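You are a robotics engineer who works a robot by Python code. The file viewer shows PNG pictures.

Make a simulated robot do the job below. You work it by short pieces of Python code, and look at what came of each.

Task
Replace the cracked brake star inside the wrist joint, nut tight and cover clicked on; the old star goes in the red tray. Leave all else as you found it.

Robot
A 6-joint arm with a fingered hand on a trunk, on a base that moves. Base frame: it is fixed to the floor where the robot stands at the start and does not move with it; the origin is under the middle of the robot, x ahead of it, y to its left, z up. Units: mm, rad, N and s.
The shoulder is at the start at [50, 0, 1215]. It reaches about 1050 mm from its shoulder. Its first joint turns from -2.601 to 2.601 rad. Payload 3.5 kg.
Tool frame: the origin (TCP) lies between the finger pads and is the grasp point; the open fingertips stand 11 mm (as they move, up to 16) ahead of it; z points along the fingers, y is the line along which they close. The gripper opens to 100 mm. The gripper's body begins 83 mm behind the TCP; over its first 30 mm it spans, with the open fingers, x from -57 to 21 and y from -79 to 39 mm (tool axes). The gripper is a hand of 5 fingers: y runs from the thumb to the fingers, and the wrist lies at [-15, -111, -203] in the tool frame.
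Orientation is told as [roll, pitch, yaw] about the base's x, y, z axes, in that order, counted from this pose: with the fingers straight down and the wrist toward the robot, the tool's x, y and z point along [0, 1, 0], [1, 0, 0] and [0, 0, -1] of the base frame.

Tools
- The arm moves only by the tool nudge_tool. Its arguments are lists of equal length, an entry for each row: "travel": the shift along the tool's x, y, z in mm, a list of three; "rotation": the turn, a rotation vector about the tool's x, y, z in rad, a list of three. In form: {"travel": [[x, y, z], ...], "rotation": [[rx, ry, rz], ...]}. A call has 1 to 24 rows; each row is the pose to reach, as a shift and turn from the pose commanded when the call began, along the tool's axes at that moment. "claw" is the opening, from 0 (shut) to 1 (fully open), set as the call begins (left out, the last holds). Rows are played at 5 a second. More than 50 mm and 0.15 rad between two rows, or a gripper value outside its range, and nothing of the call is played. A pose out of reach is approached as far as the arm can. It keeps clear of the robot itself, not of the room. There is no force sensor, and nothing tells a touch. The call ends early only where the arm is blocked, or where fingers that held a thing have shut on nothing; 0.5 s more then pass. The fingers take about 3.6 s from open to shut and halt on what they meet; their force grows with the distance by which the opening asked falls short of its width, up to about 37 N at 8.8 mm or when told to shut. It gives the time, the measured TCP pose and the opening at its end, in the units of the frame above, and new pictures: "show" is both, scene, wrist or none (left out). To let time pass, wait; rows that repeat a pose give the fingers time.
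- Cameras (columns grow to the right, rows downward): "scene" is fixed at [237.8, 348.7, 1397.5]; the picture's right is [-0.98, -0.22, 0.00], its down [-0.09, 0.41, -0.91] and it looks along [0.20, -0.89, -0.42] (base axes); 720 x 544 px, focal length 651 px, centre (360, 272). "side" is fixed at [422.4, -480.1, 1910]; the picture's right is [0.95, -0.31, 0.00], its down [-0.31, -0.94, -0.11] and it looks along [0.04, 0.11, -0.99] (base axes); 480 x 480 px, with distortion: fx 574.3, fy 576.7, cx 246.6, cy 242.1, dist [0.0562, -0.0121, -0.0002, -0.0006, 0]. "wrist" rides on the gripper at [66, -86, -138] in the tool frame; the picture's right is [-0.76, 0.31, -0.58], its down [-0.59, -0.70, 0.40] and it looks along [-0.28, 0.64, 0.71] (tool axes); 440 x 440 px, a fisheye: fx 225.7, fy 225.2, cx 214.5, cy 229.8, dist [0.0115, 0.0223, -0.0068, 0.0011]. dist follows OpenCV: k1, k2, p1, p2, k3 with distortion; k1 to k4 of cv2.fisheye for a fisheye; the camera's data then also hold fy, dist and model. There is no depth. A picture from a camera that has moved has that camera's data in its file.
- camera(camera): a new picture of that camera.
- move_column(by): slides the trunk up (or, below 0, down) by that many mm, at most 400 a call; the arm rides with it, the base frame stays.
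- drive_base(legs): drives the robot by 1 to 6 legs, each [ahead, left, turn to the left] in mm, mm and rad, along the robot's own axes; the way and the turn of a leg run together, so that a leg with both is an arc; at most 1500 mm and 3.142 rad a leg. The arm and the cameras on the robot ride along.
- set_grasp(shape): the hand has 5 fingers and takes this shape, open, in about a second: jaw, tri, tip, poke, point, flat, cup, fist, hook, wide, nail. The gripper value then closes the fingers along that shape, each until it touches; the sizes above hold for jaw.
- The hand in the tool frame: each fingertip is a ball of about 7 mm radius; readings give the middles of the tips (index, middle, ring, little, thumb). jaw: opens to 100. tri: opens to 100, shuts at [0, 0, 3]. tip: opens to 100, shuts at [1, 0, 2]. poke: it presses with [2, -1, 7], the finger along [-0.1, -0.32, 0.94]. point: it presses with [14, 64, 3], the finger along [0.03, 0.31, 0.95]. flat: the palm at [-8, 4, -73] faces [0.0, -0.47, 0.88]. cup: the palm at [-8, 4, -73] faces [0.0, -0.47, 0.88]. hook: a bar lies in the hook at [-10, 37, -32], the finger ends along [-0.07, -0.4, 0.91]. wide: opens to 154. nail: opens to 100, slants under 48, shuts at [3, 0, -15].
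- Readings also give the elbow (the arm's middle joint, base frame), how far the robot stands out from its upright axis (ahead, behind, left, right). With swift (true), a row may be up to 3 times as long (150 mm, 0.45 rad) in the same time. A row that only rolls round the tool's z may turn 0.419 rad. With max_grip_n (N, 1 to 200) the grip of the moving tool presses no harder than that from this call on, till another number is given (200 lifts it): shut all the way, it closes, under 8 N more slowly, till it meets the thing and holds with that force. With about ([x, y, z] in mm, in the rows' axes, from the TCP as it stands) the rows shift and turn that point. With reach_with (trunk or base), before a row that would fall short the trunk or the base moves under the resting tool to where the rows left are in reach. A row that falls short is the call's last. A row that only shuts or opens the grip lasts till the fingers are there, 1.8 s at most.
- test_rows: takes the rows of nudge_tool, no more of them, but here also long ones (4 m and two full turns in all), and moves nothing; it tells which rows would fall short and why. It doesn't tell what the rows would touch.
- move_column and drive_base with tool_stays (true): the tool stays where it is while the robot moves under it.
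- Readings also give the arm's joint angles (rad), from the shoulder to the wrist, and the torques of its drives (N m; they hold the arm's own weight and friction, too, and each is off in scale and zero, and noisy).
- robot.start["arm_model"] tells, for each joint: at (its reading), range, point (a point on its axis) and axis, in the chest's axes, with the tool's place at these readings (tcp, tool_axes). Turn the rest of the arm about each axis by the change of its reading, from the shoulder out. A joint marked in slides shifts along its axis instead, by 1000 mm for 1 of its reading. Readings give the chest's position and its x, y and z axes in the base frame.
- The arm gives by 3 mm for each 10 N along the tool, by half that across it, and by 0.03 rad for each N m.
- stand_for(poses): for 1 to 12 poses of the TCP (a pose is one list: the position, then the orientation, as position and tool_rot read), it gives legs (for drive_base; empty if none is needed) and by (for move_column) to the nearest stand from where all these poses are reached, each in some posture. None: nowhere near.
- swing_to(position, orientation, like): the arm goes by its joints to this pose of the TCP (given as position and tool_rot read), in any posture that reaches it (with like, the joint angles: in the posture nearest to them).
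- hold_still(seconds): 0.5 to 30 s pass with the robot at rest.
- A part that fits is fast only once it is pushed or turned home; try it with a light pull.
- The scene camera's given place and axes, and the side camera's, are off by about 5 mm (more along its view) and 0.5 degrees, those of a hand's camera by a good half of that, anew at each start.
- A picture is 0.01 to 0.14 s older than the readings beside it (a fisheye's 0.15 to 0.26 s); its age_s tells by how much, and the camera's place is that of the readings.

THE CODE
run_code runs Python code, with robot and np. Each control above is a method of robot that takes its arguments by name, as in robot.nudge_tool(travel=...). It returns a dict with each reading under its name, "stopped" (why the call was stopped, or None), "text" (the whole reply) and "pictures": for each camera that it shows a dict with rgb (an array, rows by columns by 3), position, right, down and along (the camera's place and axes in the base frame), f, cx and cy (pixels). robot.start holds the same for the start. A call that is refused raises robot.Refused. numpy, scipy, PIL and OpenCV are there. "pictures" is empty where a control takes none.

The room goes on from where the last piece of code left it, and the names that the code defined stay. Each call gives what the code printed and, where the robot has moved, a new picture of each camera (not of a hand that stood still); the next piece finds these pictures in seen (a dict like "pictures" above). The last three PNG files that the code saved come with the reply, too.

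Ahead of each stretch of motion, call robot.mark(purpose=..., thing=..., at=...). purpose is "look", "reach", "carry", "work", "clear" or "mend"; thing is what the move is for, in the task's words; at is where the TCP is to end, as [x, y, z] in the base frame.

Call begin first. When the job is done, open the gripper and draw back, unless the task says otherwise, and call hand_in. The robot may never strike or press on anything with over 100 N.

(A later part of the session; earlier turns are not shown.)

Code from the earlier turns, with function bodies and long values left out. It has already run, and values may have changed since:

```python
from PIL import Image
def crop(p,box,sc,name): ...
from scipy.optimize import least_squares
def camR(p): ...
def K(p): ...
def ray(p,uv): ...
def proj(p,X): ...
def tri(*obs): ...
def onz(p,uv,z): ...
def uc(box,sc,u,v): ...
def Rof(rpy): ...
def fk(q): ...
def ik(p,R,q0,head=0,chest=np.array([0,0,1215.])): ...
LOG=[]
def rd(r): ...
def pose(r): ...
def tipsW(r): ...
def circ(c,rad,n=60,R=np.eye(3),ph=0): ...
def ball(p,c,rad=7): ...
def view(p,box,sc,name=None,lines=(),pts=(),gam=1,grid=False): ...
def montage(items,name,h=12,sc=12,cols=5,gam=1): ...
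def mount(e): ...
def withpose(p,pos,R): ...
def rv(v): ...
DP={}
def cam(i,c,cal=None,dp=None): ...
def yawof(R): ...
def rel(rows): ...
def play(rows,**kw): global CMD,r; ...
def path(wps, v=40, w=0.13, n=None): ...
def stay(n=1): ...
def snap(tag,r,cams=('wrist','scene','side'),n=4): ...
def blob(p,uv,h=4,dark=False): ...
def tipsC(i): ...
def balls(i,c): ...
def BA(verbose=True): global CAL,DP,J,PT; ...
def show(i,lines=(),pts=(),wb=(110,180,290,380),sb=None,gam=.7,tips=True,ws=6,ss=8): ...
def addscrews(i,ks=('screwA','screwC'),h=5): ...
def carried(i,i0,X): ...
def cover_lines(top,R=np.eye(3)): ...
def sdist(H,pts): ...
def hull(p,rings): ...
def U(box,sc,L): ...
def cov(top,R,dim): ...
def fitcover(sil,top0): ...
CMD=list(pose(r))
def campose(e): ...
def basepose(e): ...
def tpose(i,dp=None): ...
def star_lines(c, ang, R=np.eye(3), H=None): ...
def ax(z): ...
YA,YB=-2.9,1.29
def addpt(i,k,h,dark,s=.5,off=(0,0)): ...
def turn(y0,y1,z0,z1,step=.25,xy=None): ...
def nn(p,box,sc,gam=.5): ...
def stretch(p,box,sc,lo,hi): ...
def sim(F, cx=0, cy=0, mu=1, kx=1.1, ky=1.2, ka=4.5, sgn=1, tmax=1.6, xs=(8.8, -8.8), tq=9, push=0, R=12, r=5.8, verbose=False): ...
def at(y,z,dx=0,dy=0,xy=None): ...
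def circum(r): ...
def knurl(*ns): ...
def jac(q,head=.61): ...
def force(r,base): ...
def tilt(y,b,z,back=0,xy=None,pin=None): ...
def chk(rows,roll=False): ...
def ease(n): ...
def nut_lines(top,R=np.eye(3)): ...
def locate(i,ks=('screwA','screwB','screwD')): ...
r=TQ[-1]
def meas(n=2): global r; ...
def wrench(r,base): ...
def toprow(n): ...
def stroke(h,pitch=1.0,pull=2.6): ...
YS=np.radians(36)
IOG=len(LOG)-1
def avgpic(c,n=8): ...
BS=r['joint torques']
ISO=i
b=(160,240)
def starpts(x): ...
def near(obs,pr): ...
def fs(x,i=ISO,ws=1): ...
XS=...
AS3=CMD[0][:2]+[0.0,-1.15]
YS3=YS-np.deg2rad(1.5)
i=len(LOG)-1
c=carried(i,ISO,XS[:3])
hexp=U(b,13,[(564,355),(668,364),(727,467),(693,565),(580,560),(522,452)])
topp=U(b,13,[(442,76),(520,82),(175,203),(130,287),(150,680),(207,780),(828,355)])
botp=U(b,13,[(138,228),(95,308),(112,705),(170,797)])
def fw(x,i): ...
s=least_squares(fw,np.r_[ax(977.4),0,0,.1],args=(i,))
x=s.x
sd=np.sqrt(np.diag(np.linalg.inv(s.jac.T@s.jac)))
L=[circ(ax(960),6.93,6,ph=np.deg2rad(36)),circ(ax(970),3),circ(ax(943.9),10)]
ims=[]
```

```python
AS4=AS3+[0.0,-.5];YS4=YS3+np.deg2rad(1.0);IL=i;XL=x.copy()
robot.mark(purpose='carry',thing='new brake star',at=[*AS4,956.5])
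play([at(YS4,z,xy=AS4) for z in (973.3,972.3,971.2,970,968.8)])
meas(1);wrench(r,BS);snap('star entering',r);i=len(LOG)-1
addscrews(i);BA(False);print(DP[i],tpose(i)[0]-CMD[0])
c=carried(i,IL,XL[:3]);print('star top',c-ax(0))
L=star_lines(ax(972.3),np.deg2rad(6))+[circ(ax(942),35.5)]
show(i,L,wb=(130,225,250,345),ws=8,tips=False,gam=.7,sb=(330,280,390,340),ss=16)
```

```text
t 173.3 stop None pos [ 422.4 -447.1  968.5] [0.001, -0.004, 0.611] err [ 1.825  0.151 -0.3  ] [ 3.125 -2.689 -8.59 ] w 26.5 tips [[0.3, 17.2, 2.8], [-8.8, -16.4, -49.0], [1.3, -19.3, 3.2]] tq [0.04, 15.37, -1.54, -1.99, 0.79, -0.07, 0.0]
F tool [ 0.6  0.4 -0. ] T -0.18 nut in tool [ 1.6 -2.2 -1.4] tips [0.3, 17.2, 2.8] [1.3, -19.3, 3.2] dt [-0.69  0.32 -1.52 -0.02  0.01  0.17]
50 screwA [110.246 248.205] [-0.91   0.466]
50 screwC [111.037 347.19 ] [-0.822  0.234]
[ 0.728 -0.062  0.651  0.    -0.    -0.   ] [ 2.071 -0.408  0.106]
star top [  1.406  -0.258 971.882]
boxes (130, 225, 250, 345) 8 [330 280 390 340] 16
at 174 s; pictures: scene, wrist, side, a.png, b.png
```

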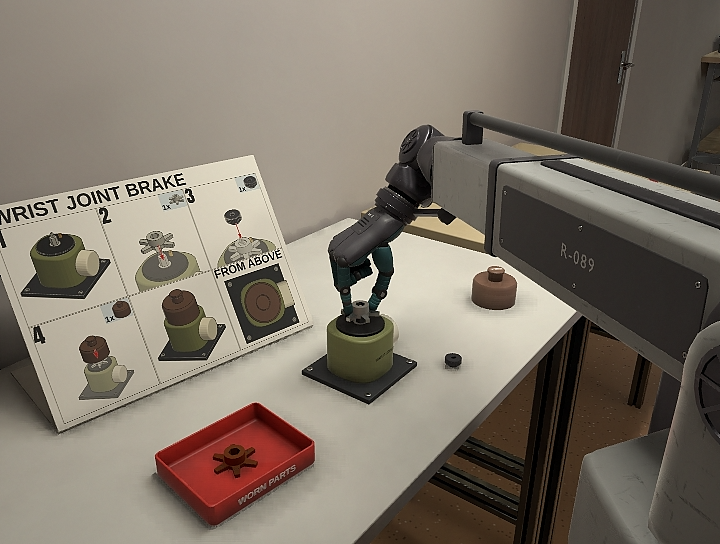

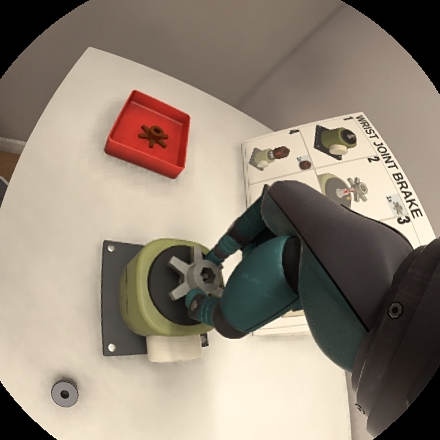

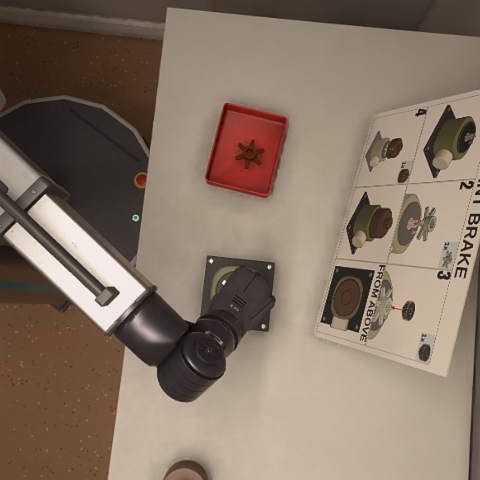

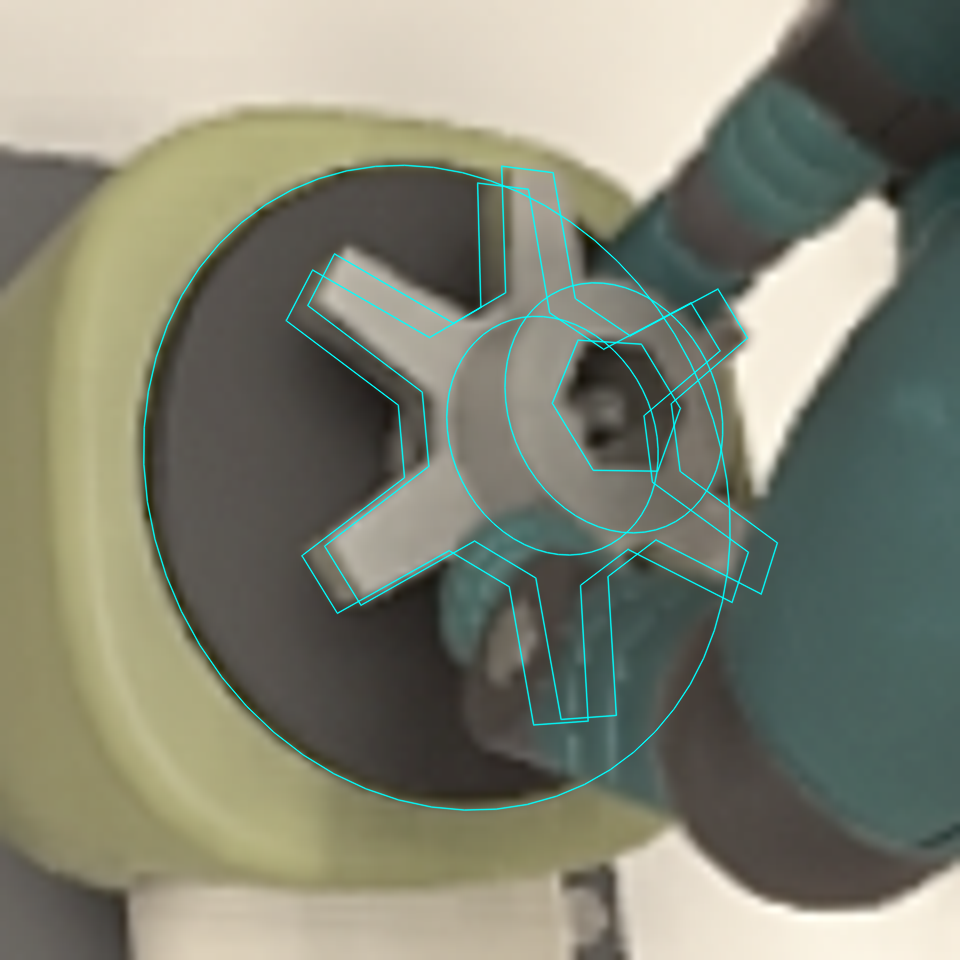

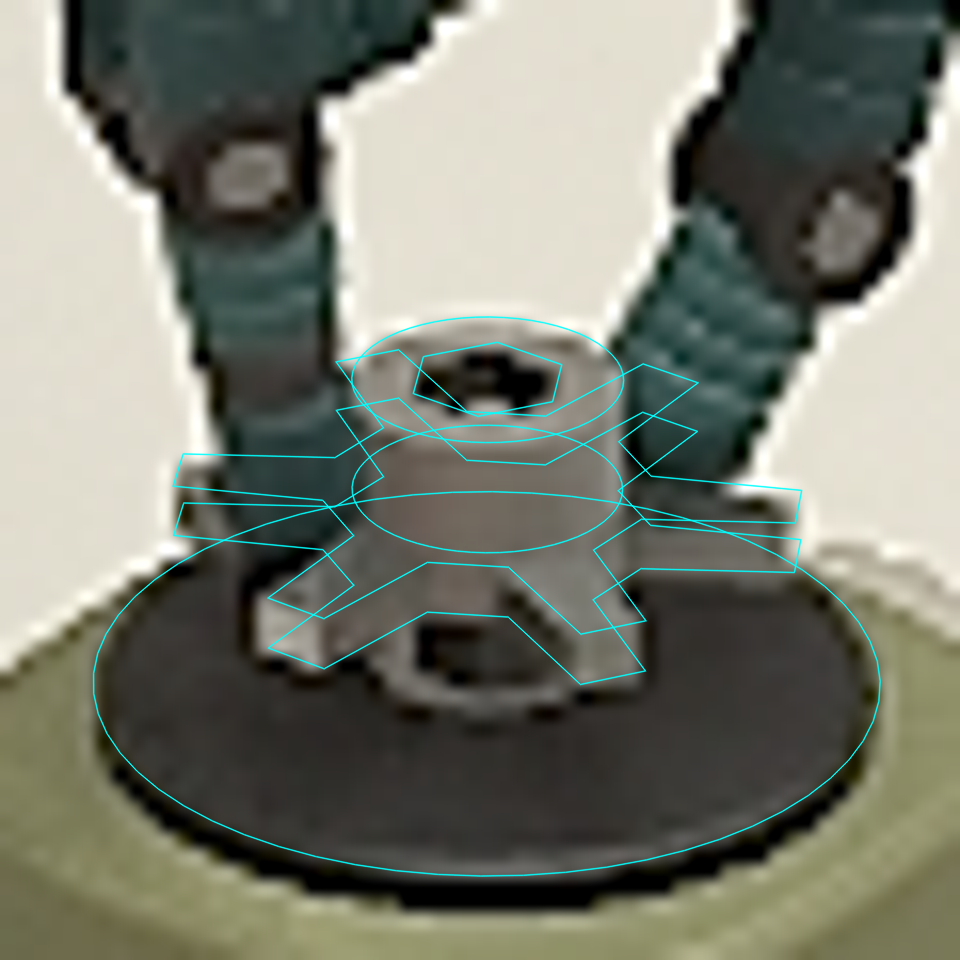

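```python
AS5=AS4+[-.3,0]
robot.mark(purpose='work',thing='new brake star',at=[*AS5,955])
play([at(YS4,z,xy=AS5) for z in (967,964,961,958.5,956.5,955)])
meas(1);wrench(r,BS);snap('star down',r);i=len(LOG)-1
addscrews(i);BA(False);print(DP[i],tpose(i)[0]-CMD[0])
c=carried(i,IL,XL[:3]);print('star top',c-ax(0))
L=star_lines(ax(959.9),np.deg2rad(6))+[circ(ax(942),35.5)]
view(cam(i,'wrist'),(130,225,250,345),8,'a.png',L,gam=.7)
Image.fromarray(np.hstack([view(cam(n,'scene'),(338,290,382,340),14,None,gam=.6) for n in (IOG,i)])).save('b.png')
```

```text
t 175.2 stop None pos [ 420.5 -447.3  956.5] [0.001, -0.006, 0.611] err [ 0.225 -0.049  1.5  ] [ 4.28  -4.322 -8.589] w 24.9 tips [[0.3, 17.2, 2.8], [-8.8, -16.4, -49.0], [0.4, -18.8, 2.2]] tq [0.37, 12.68, -1.28, -1.06, 0.28, 0.4, -0.04]
F tool [-0.  -1.6  3.1] T -0.11 nut in tool [  0.8  -0.5 -13.5] tips [0.3, 17.2, 2.8] [0.4, -18.8, 2.2] dt [ 1.03 -1.88 -0.36 -0.64  0.27  0.04]
51 screwA [112.677 244.093] [-1.161  0.064]
51 screwC [113.582 347.299] [-1.187 -0.126]
[ 0.828 -0.462  0.581 -0.    -0.    -0.   ] [ 1.517 -0.678  2.356]
star top [  0.691  -0.612 960.365]
at 176 s; pictures: scene, wrist, side, a.png, b.png
```

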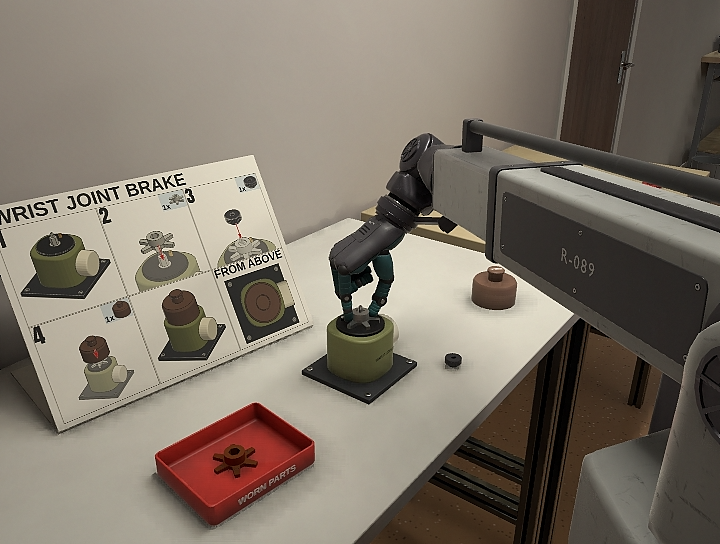

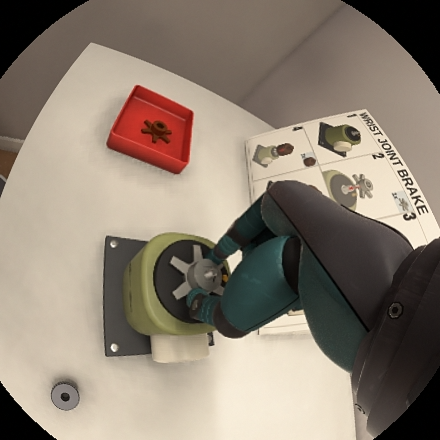

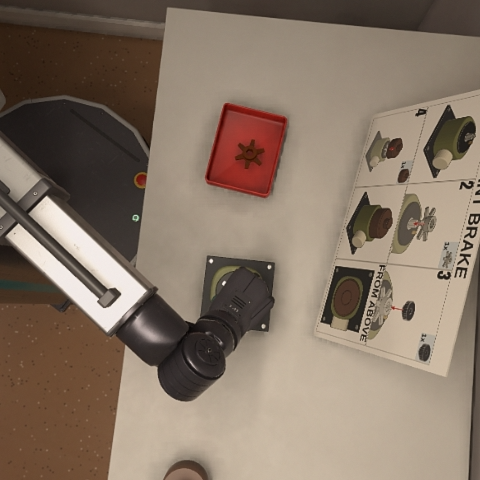

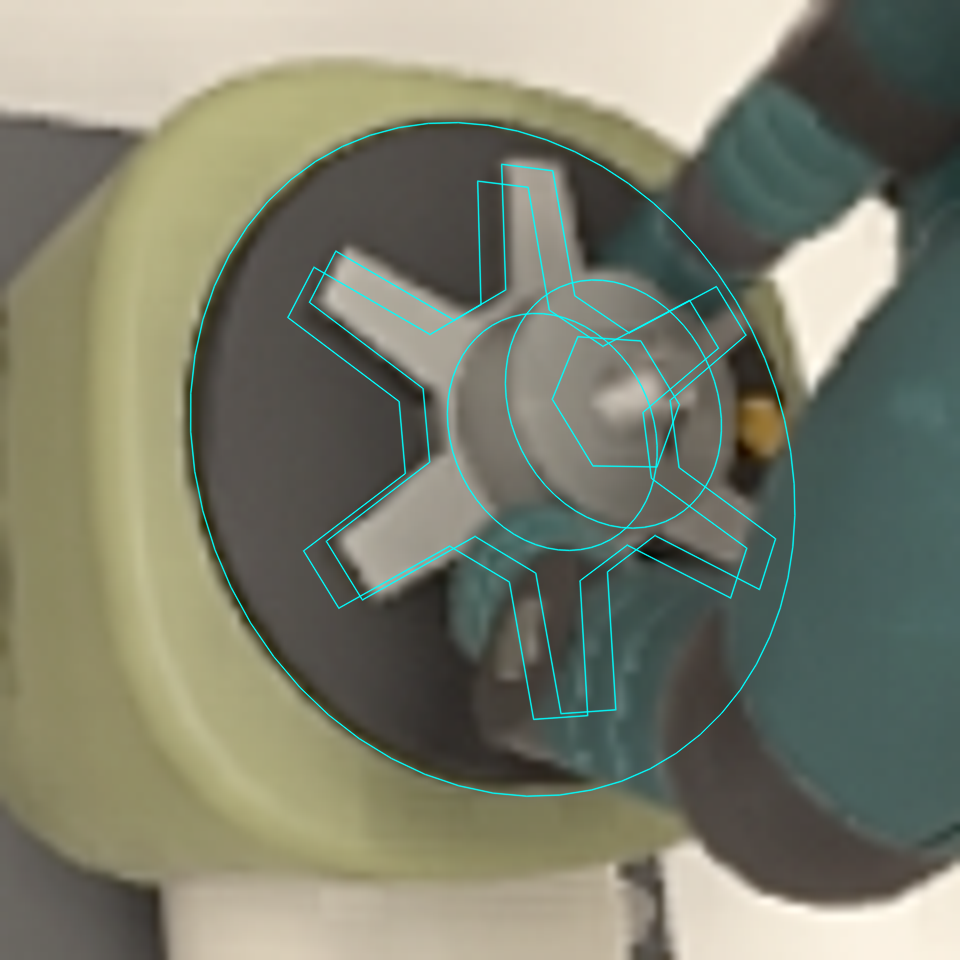

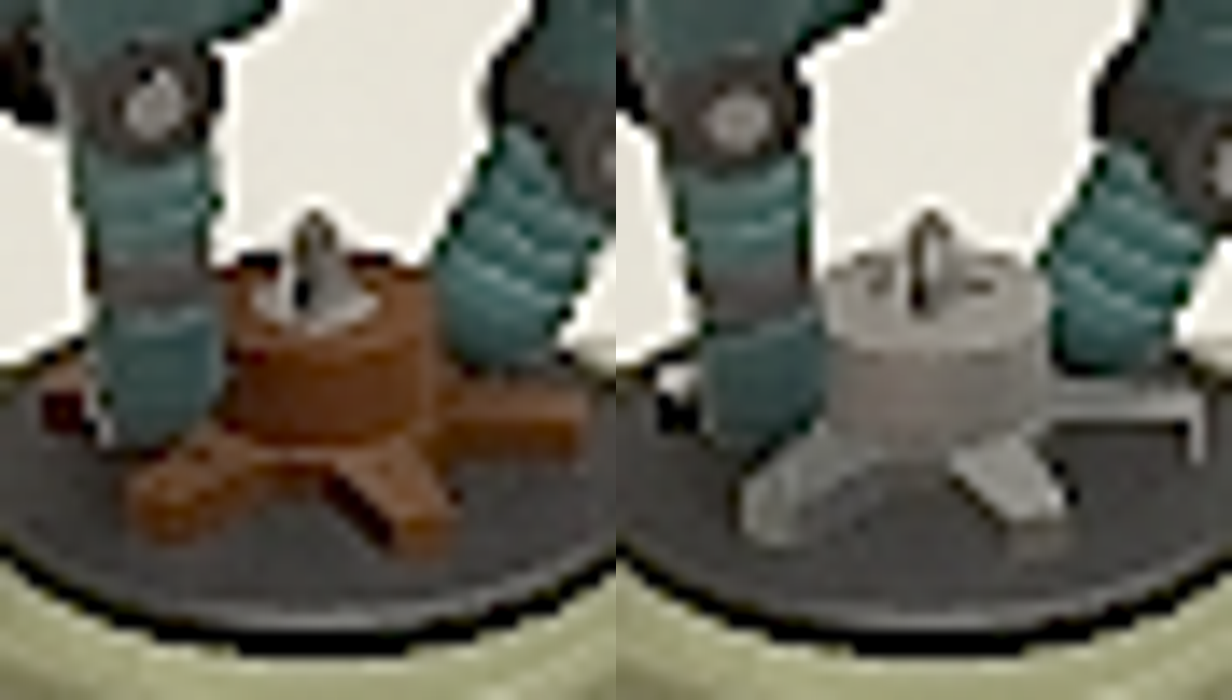

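```python
ISD=i
ims=[];N0=np.array([285.5,-492.5,873])
for n in (48,51,39):
    u,v=proj(cam(n,'wrist'),N0)[0];bx=(int(u)-25,int(v)-25,int(u)+25,int(v)+25);print(bx)
    ims.append(view(cam(n,'wrist'),bx,9,None,nut_lines(N0),gam=.8))
Image.fromarray(np.hstack(ims)).save('a.png')
ims=[]
for c in ('scene','side'):
    n=51 if c=='scene' else 44
    u,v=proj(cam(n,c),N0)[0];bx=(int(u)-16,int(v)-14,int(u)+16,int(v)+18);print(bx)
    ims.append(view(cam(n,c),bx,16,None,nut_lines(N0),gam=.6))
Image.fromarray(np.hstack(ims)).save('b.png')
print([(n,LOG[n]['tag'],LOG[n]['cmd'][0].round(1).tolist(),round(yawof(LOG[n]['cmd'][1])[2],2),LOG[n]['r']['fingertips'][0],LOG[n]['r']['fingertips'][4]) for n in range(24,40)])
```

```text
(37, 364, 87, 414)
(37, 371, 87, 421)
(182, 251, 232, 301)
(437, 343, 469, 375)
(156, 327, 188, 359)
[(24, 'flat turn2', [419.5, -444.8, 971.0], np.float64(-0.6), [-0.2, 18.6, 3.3], [-1.0, -14.3, 1.6]), (25, 'back2', [419.4, -446.9, 973.6], np.float64(-2.9), [0.0, 24.9, 3.9], [-0.8, -26.3, 2.9]), (26, 'spin1', [418.8, -446.5, 974.6], np.float64(1.29), [1.6, 17.4, 4.0], [2.7, -17.5, 2.6]), (27, 'pull1', [418.8, -446.5, 976.8], np.float64(1.29), [1.6, 17.4, 4.0], [1.0, -17.7, 3.4]), (28, 'back3', [418.8, -446.5, 974.7], np.float64(-2.9), [-0.2, 23.0, 3.8], [0.3, -25.3, 3.0]), (29, 'spin2', [418.8, -446.5, 978.2], np.float64(1.29), [1.1, 16.8, 4.2], [0.7, -16.7, 1.5]), (30, 'back', [418.8, -446.5, 975.1], np.float64(-2.9), [-0.7, 21.8, 4.2], [-0.1, -23.0, 2.9]), (31, 'spin', [418.8, -446.5, 978.8], np.float64(1.29), [-0.4, 17.0, 2.2], [0.0, -16.6, 2.6]), (32, 'back', [418.9, -446.3, 975.4], np.float64(-2.9), [0.7, 22.7, 2.8], [-0.1, -24.5, 2.6]), (33, 'spin', [418.9, -446.3, 978.6], np.float64(1.29), [2.1, 16.8, 4.0], [1.1, -17.4, 2.7]), (34, 'back', [418.9,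 -446.3, 976.0], np.float64(-2.9), [0.0, 21.8, 4.4], [0.2, -23.8, 3.8]), (35, 'spin', [418.9, -446.3, 979.3], np.float64(1.29), [-0.2, 15.5, 2.7], [1.2, -17.6, 3.3]), (36, 'back', [418.9, -446.3, 976.6], np.float64(-2.9), [-0.1, 21.1, 3.5], [-0.1, -24.2, 2.9]), (37, 'spin', [418.9, -446.3, 979.9], np.float64(1.29), [1.1, 17.8, 4.4], [0.4, -17.8, 3.1]), (38, 'nut over table', [285.0, -492.0, 884.0], np.float64(0.2), [-0.2, 15.3, 2.8], [-0.6, -19.5, 2.9]), (39, 'nut on table', [285.0, -492.0, 872.0], np.float64(0.2), [-0.3, 24.8, 4.3], [-0.4, -28.0, 2.8])]
at 176 s; pictures: a.png, b.png
```

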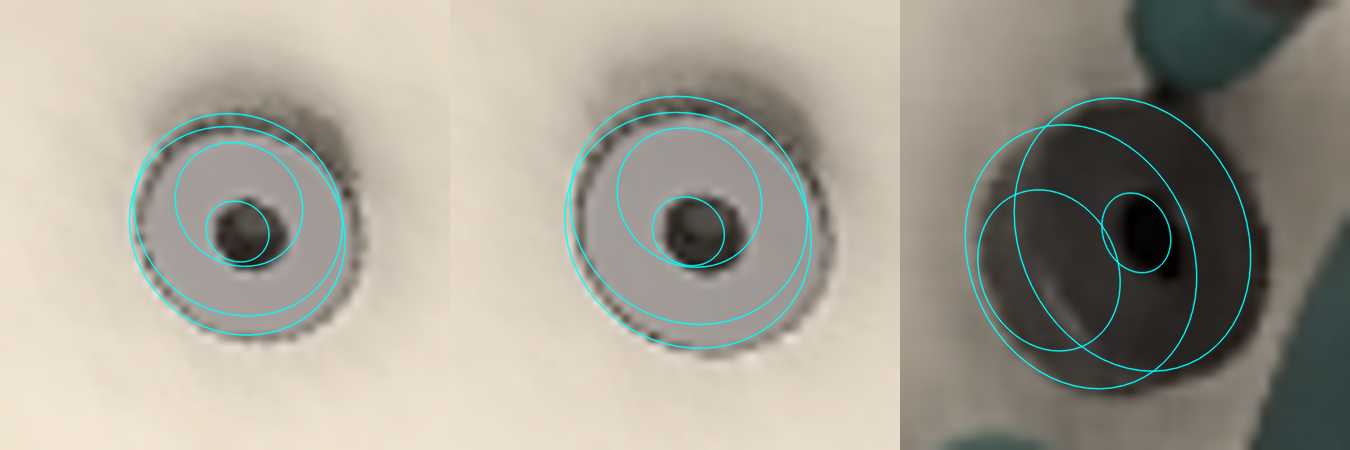

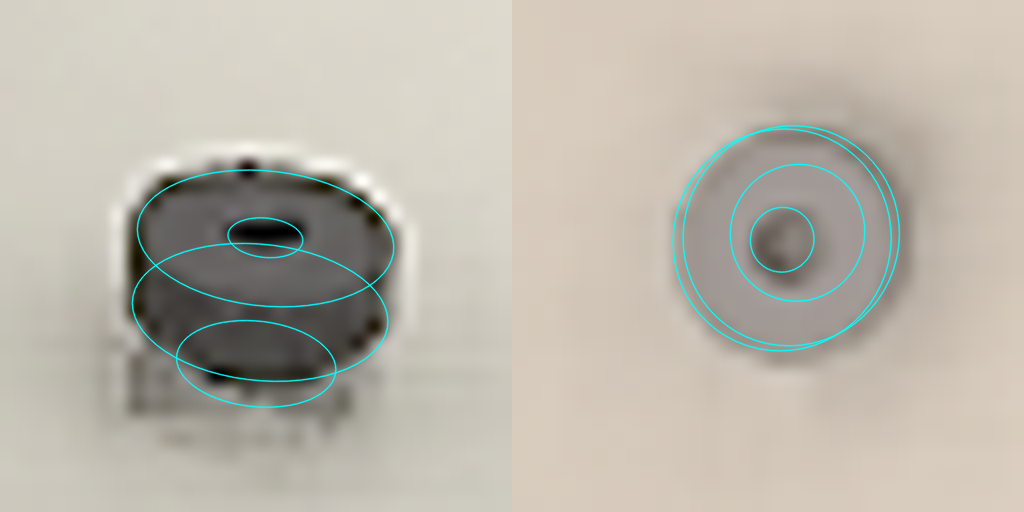

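```python
X,e=tri((cam(48,'wrist'),uc((37,364),9,251,235)),(cam(51,'wrist'),uc((37,371),9,253,235)),(cam(39,'wrist'),uc((182,251),9,252,238)),(cam(51,'scene'),uc((437,343),16,266,232)),(cam(44,'side'),uc((156,327),16,275,247)))
print(X,e, tpose(39)[0]);NX=X
YN=0.95
NC=NX[:2]-[.9,-.5]
robot.mark(purpose='clear',thing='new brake star',at=[*AS5,1000])
play(stay(1),claw=.38)
rows=path([[*AS5,985,YS4],[395,-455,1003,YS4+.05],[325,-480,995,YN-.1],[NC[0]+3,NC[1]+1,940,YN],[*NC,890,YN]],v=30)
print(len(rows));chk(rows)
robot.mark(purpose='reach',thing='nut',at=[*NC,872])
# hand clearance to the joint at the nut
R=Rof([0,0,YN]);print([ (np.r_[NC,872]+R@np.array(q)).round() for q in ([-58,62,-40],[24,62,-40],[-58,-68,-60],[-57,39,-83],[66,-86,-138])])
```

```text
[ 286.152 -493.642  872.881] [0.5, 0.5, 0.4, 0.7, 0.4] [ 286.007 -492.113  872.586]
t 177.2 stop None pos [ 421.4 -447.5  954.6] [0.001, -0.004, 0.611] err [ 1.125 -0.249 -0.4  ] [ 3.125 -2.689 -8.59 ] w 42.7 tips [[0.1, 25.6, 4.3], [-9.0, -12.7, -37.3], [-0.2, -28.6, 2.4]] tq [-0.2, 15.0, -0.6, -2.5, 0.54, 0.02, 0.01]
10
[array([ 368., -476.,  912.]), array([ 302., -429.,  912.]), array([ 293., -582.,  932.]), array([ 354., -495.,  955.]), array([ 182., -525., 1010.])]
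at 177 s; pictures: scene, wrist, side
```

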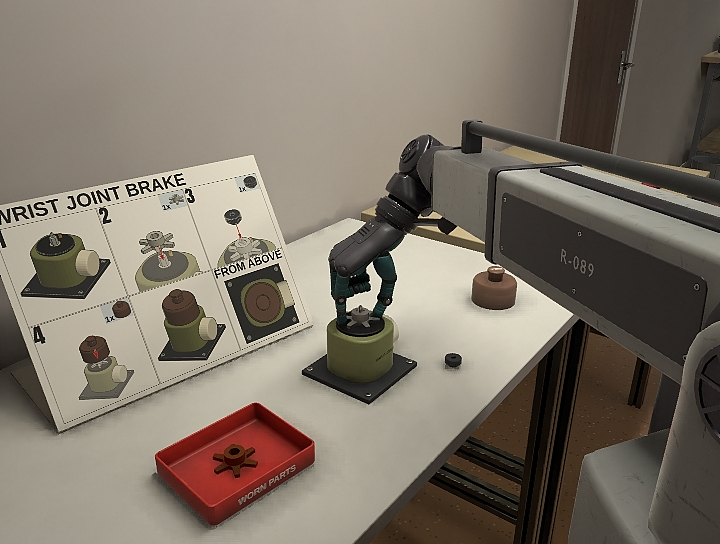

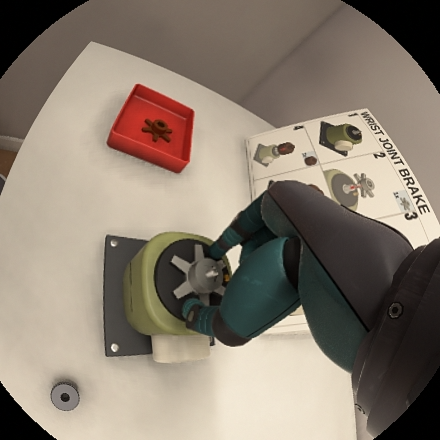

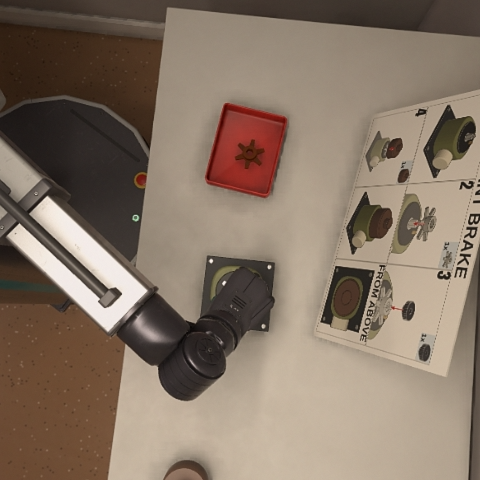

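```python
YN=0.75
rows=path([[*AS5,985,YS4],[395,-455,1003,YS4+.02],[325,-480,995,YN-.04],[NC[0]+3,NC[1]+1,940,YN],[*NC,888,YN]],v=26)
chk(rows)
robot.mark(purpose='reach',thing='nut',at=[*NC,872])
play(rows);meas(1);snap('over nut',r);i=len(LOG)-1;ION=i
print(tpose(i)[0]-CMD[0])
show(i,nut_lines(NX),wb=(130,220,260,350),ws=7)
view(cam(i,'scene'),(330,280,390,340),14,'c.png',gam=.6);
```

```text
t 180.2 stop None pos [ 286.1 -492.5  888.4] [-0.005, -0.001, 0.751] err [0.848 0.642 0.4  ] [-2.975 -4.141  0.997] w 39.3 tips [[0.1, 25.6, 4.3], [-8.8, -11.5, -32.6], [0.1, -27.2, 3.6]] tq [-0.01, 16.03, -1.3, -5.84, 0.61, -0.37, 0.04]
[ 0.579 -0.042  0.43 ]
boxes (130, 220, 260, 350) 7 [394. 298. 514. 418.] 8
at 181 s; pictures: scene, wrist, side, a.png, b.png, c.png
```

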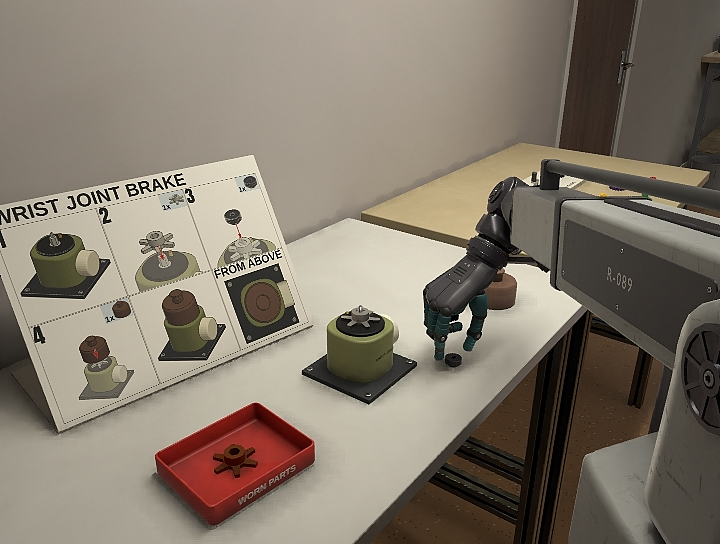

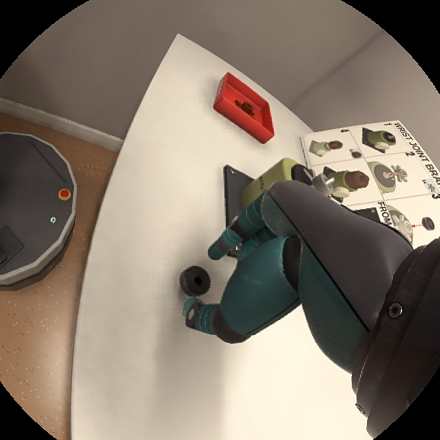

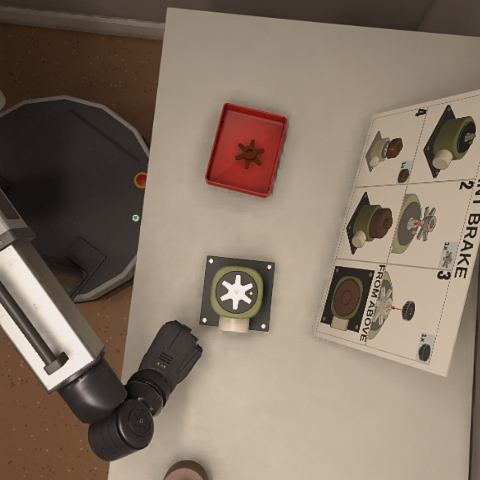

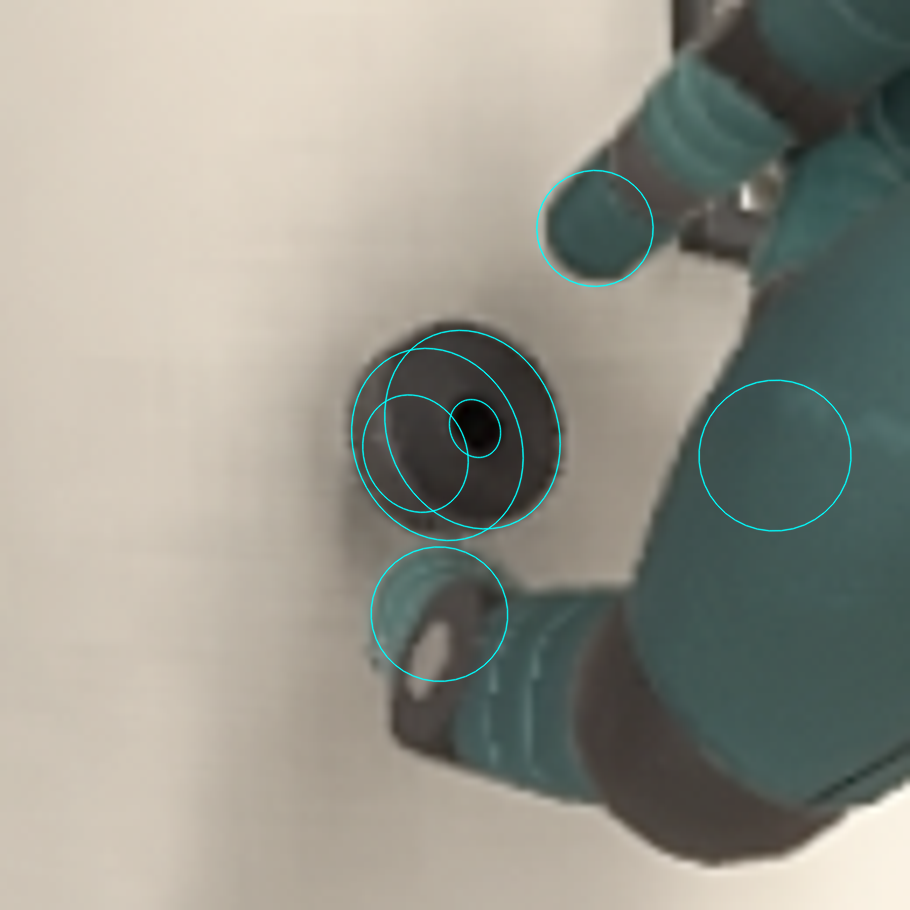

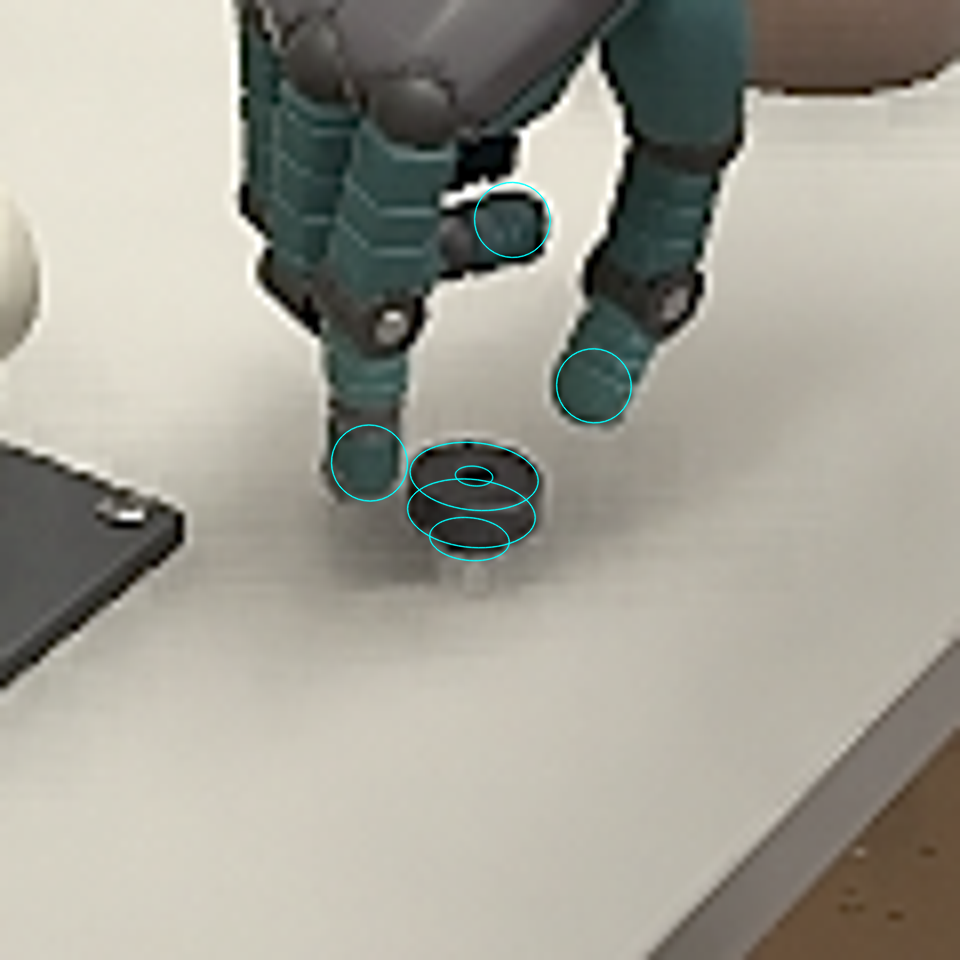

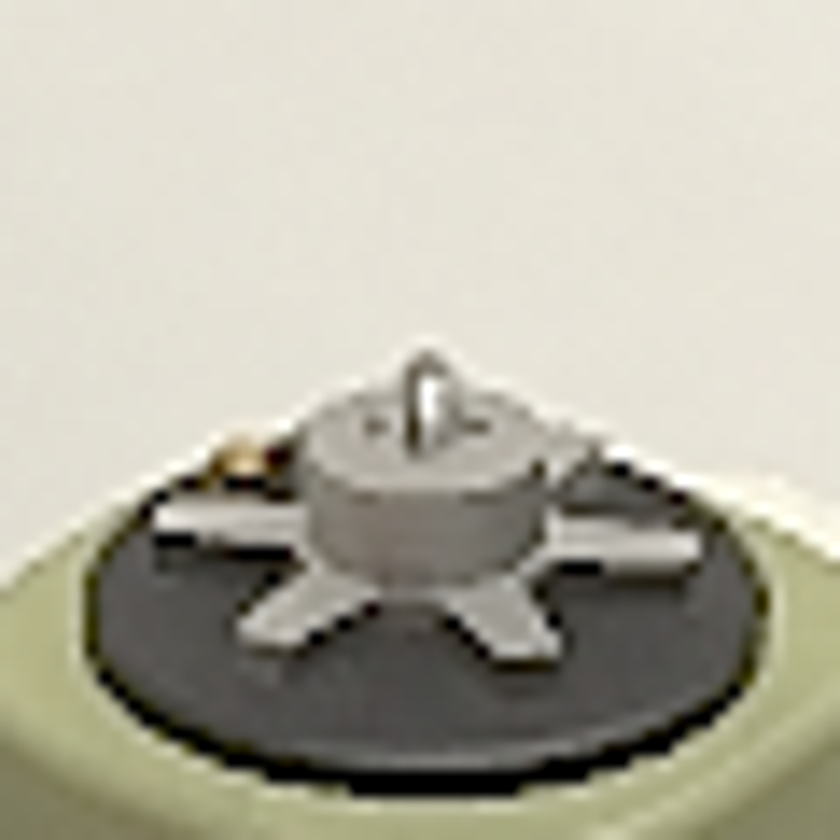

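```python
robot.mark(purpose='reach',thing='nut',at=[*NC,872])
play([at(YN,z,dy=1.0,xy=NC) for z in (882,875,871.8)],claw=.33)
play(stay(1),claw=0,max_grip_n=7)
meas(1);snap('nut grip',r);i=len(LOG)-1;ING=i
show(i,nut_lines(NX),wb=(150,230,250,330),ws=9,tips=False)
```

```text
t 181.7 stop None pos [ 287.6 -493.1  872.7] [-0.005, 0.001, 0.751] err [ 1.617 -0.639  0.9  ] [-4.339 -2.679  1.002] w 31.4 tips [[-0.1, 22.4, 4.2], [-9.7, -11.9, -32.7], [-0.2, -22.1, 2.7]] tq [-0.5, 14.11, -1.69, -5.91, 0.57, -0.3, -0.05]
t 183.2 stop None pos [ 287.7 -492.9  872.7] [-0.005, 0.001, 0.751] err [ 1.717 -0.439  0.9  ] [-4.339 -2.679  1.002] w 19.4 tips [[0.0, 16.1, 3.4], [-9.6, -15.4, -39.7], [-0.2, -19.0, 2.5]] tq [-0.19, 13.96, -0.75, -5.4, 0.52, -0.24, 0.0]
boxes (150, 230, 250, 330) 9 [391. 307. 511. 427.] 8
at 184 s; pictures: scene, wrist, side, a.png, b.png
```

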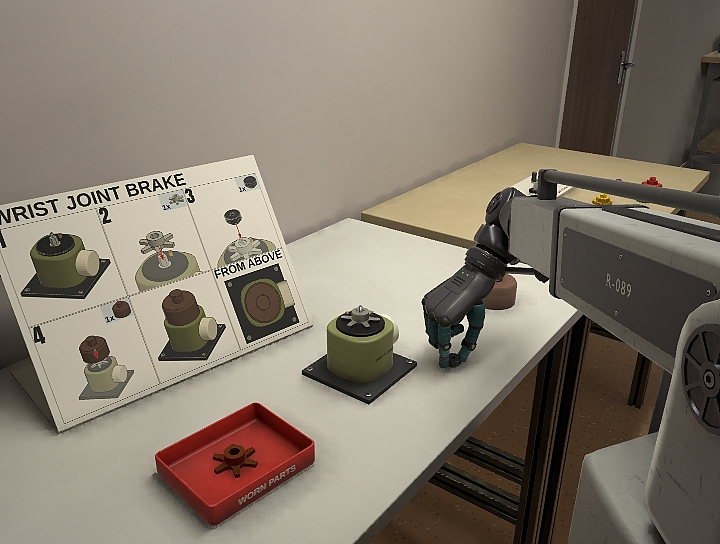

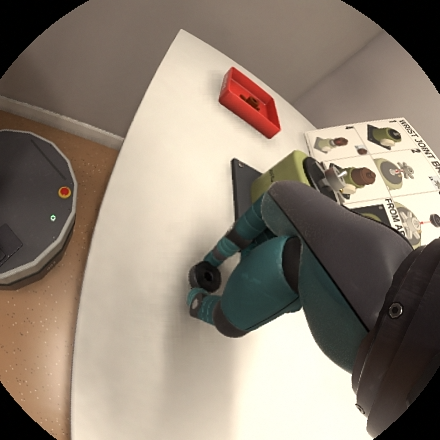

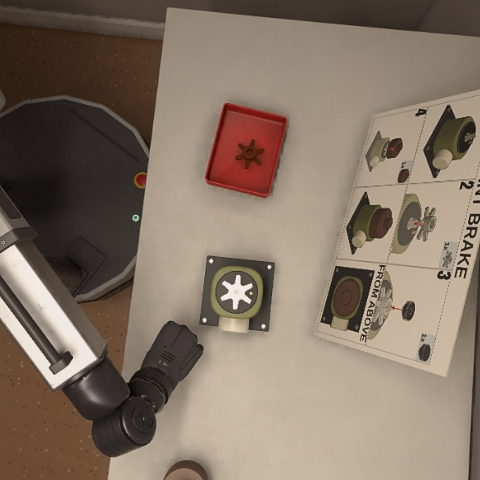

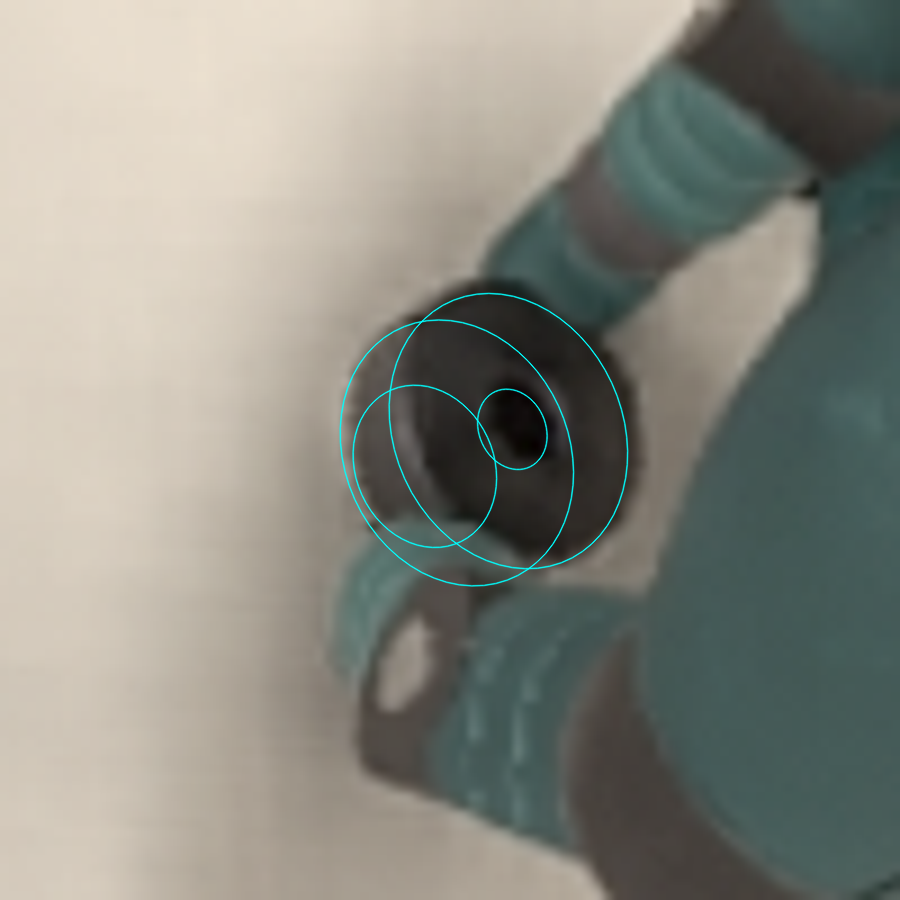

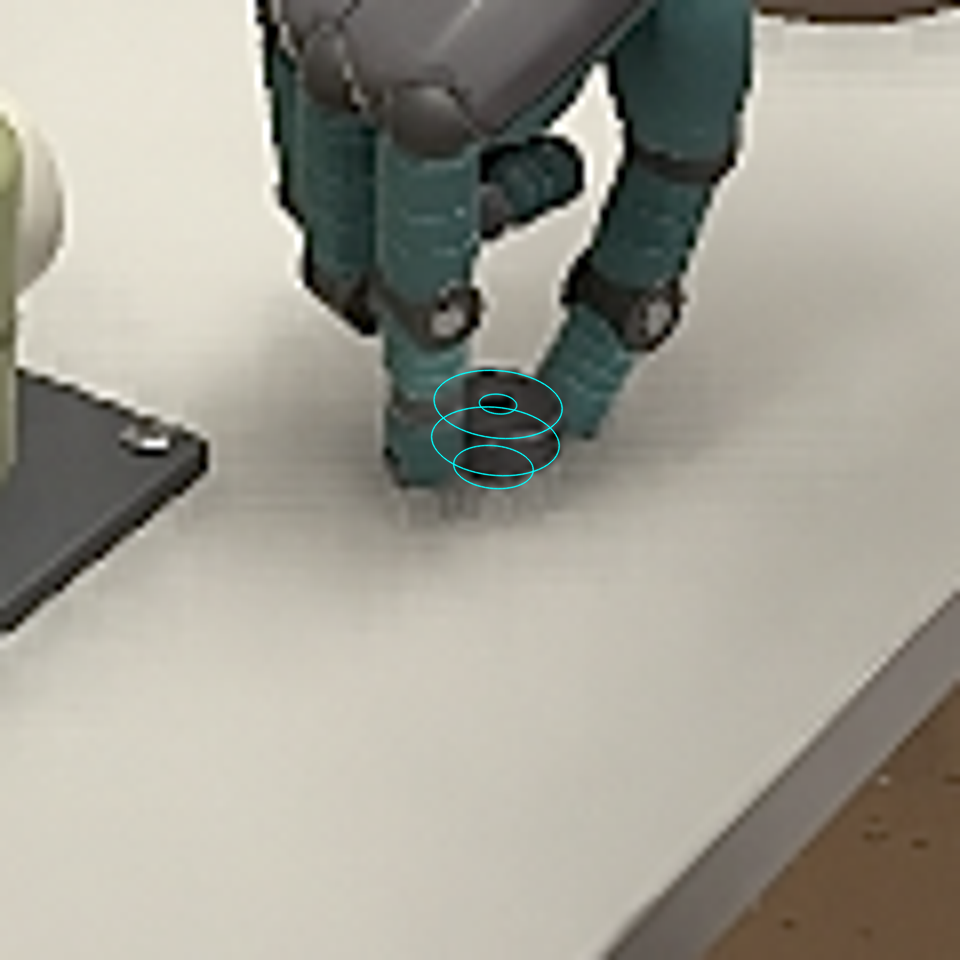

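```python
p1=at(YB,988,dy=.8)[0]
robot.mark(purpose='carry',thing='nut',at=[*p1[:2],977])
c0=CMD[0]
rows=path([[*c0[:2],895,YN],[c0[0]+6,c0[1]+2,950,YN+.1],[330,-478,1000,YN+.3],[392,-455,1010,YB-.05],[*p1[:2],999,YB],[*p1,YB]],v=22)
chk(rows);play(rows);meas(1);BN=r['joint torques'];snap('nut over stud',r);i=len(LOG)-1;INS=i
print({k:proj(cam(i,'wrist'),PT[k])[0].round(1) for k in PT if k.startswith('screw')})
Image.fromarray(np.hstack([view(cam(n,'wrist'),(170,245,235,310),9,None,gam=.5) for n in (37,ING,i)])).save('c.png')
show(i,nut_lines(ax(989))+[circ(ax(970),3),circ(ax(960),12)],wb=(140,230,240,330),ws=9,tips=False,sb=(335,280,385,330),ss=18,gam=.6)
```

```text
t 186.8 stop None pos [ 420.3 -446.9  988.2] [0.001, -0.002, 1.293] err [ 1.178 -1.369  0.2  ] [2.198 0.41  3.001] w 18.9 tips [[0.7, 16.2, 2.5], [-8.0, -15.0, -49.8], [-0.2, -19.0, 2.5]] tq [0.26, 16.87, -1.76, -1.07, 0.68, -0.53, 0.11]
{'screwA': array([143.9, 241.1]), 'screwB': array([202.4, 293.1]), 'screwC': array([ 89. , 303.2]), 'screwD': array([162.7, 359.9])}
boxes (140, 230, 240, 330) 9 [335 280 385 330] 18
at 187 s; pictures: scene, wrist, side, c.png, a.png, b.png
```

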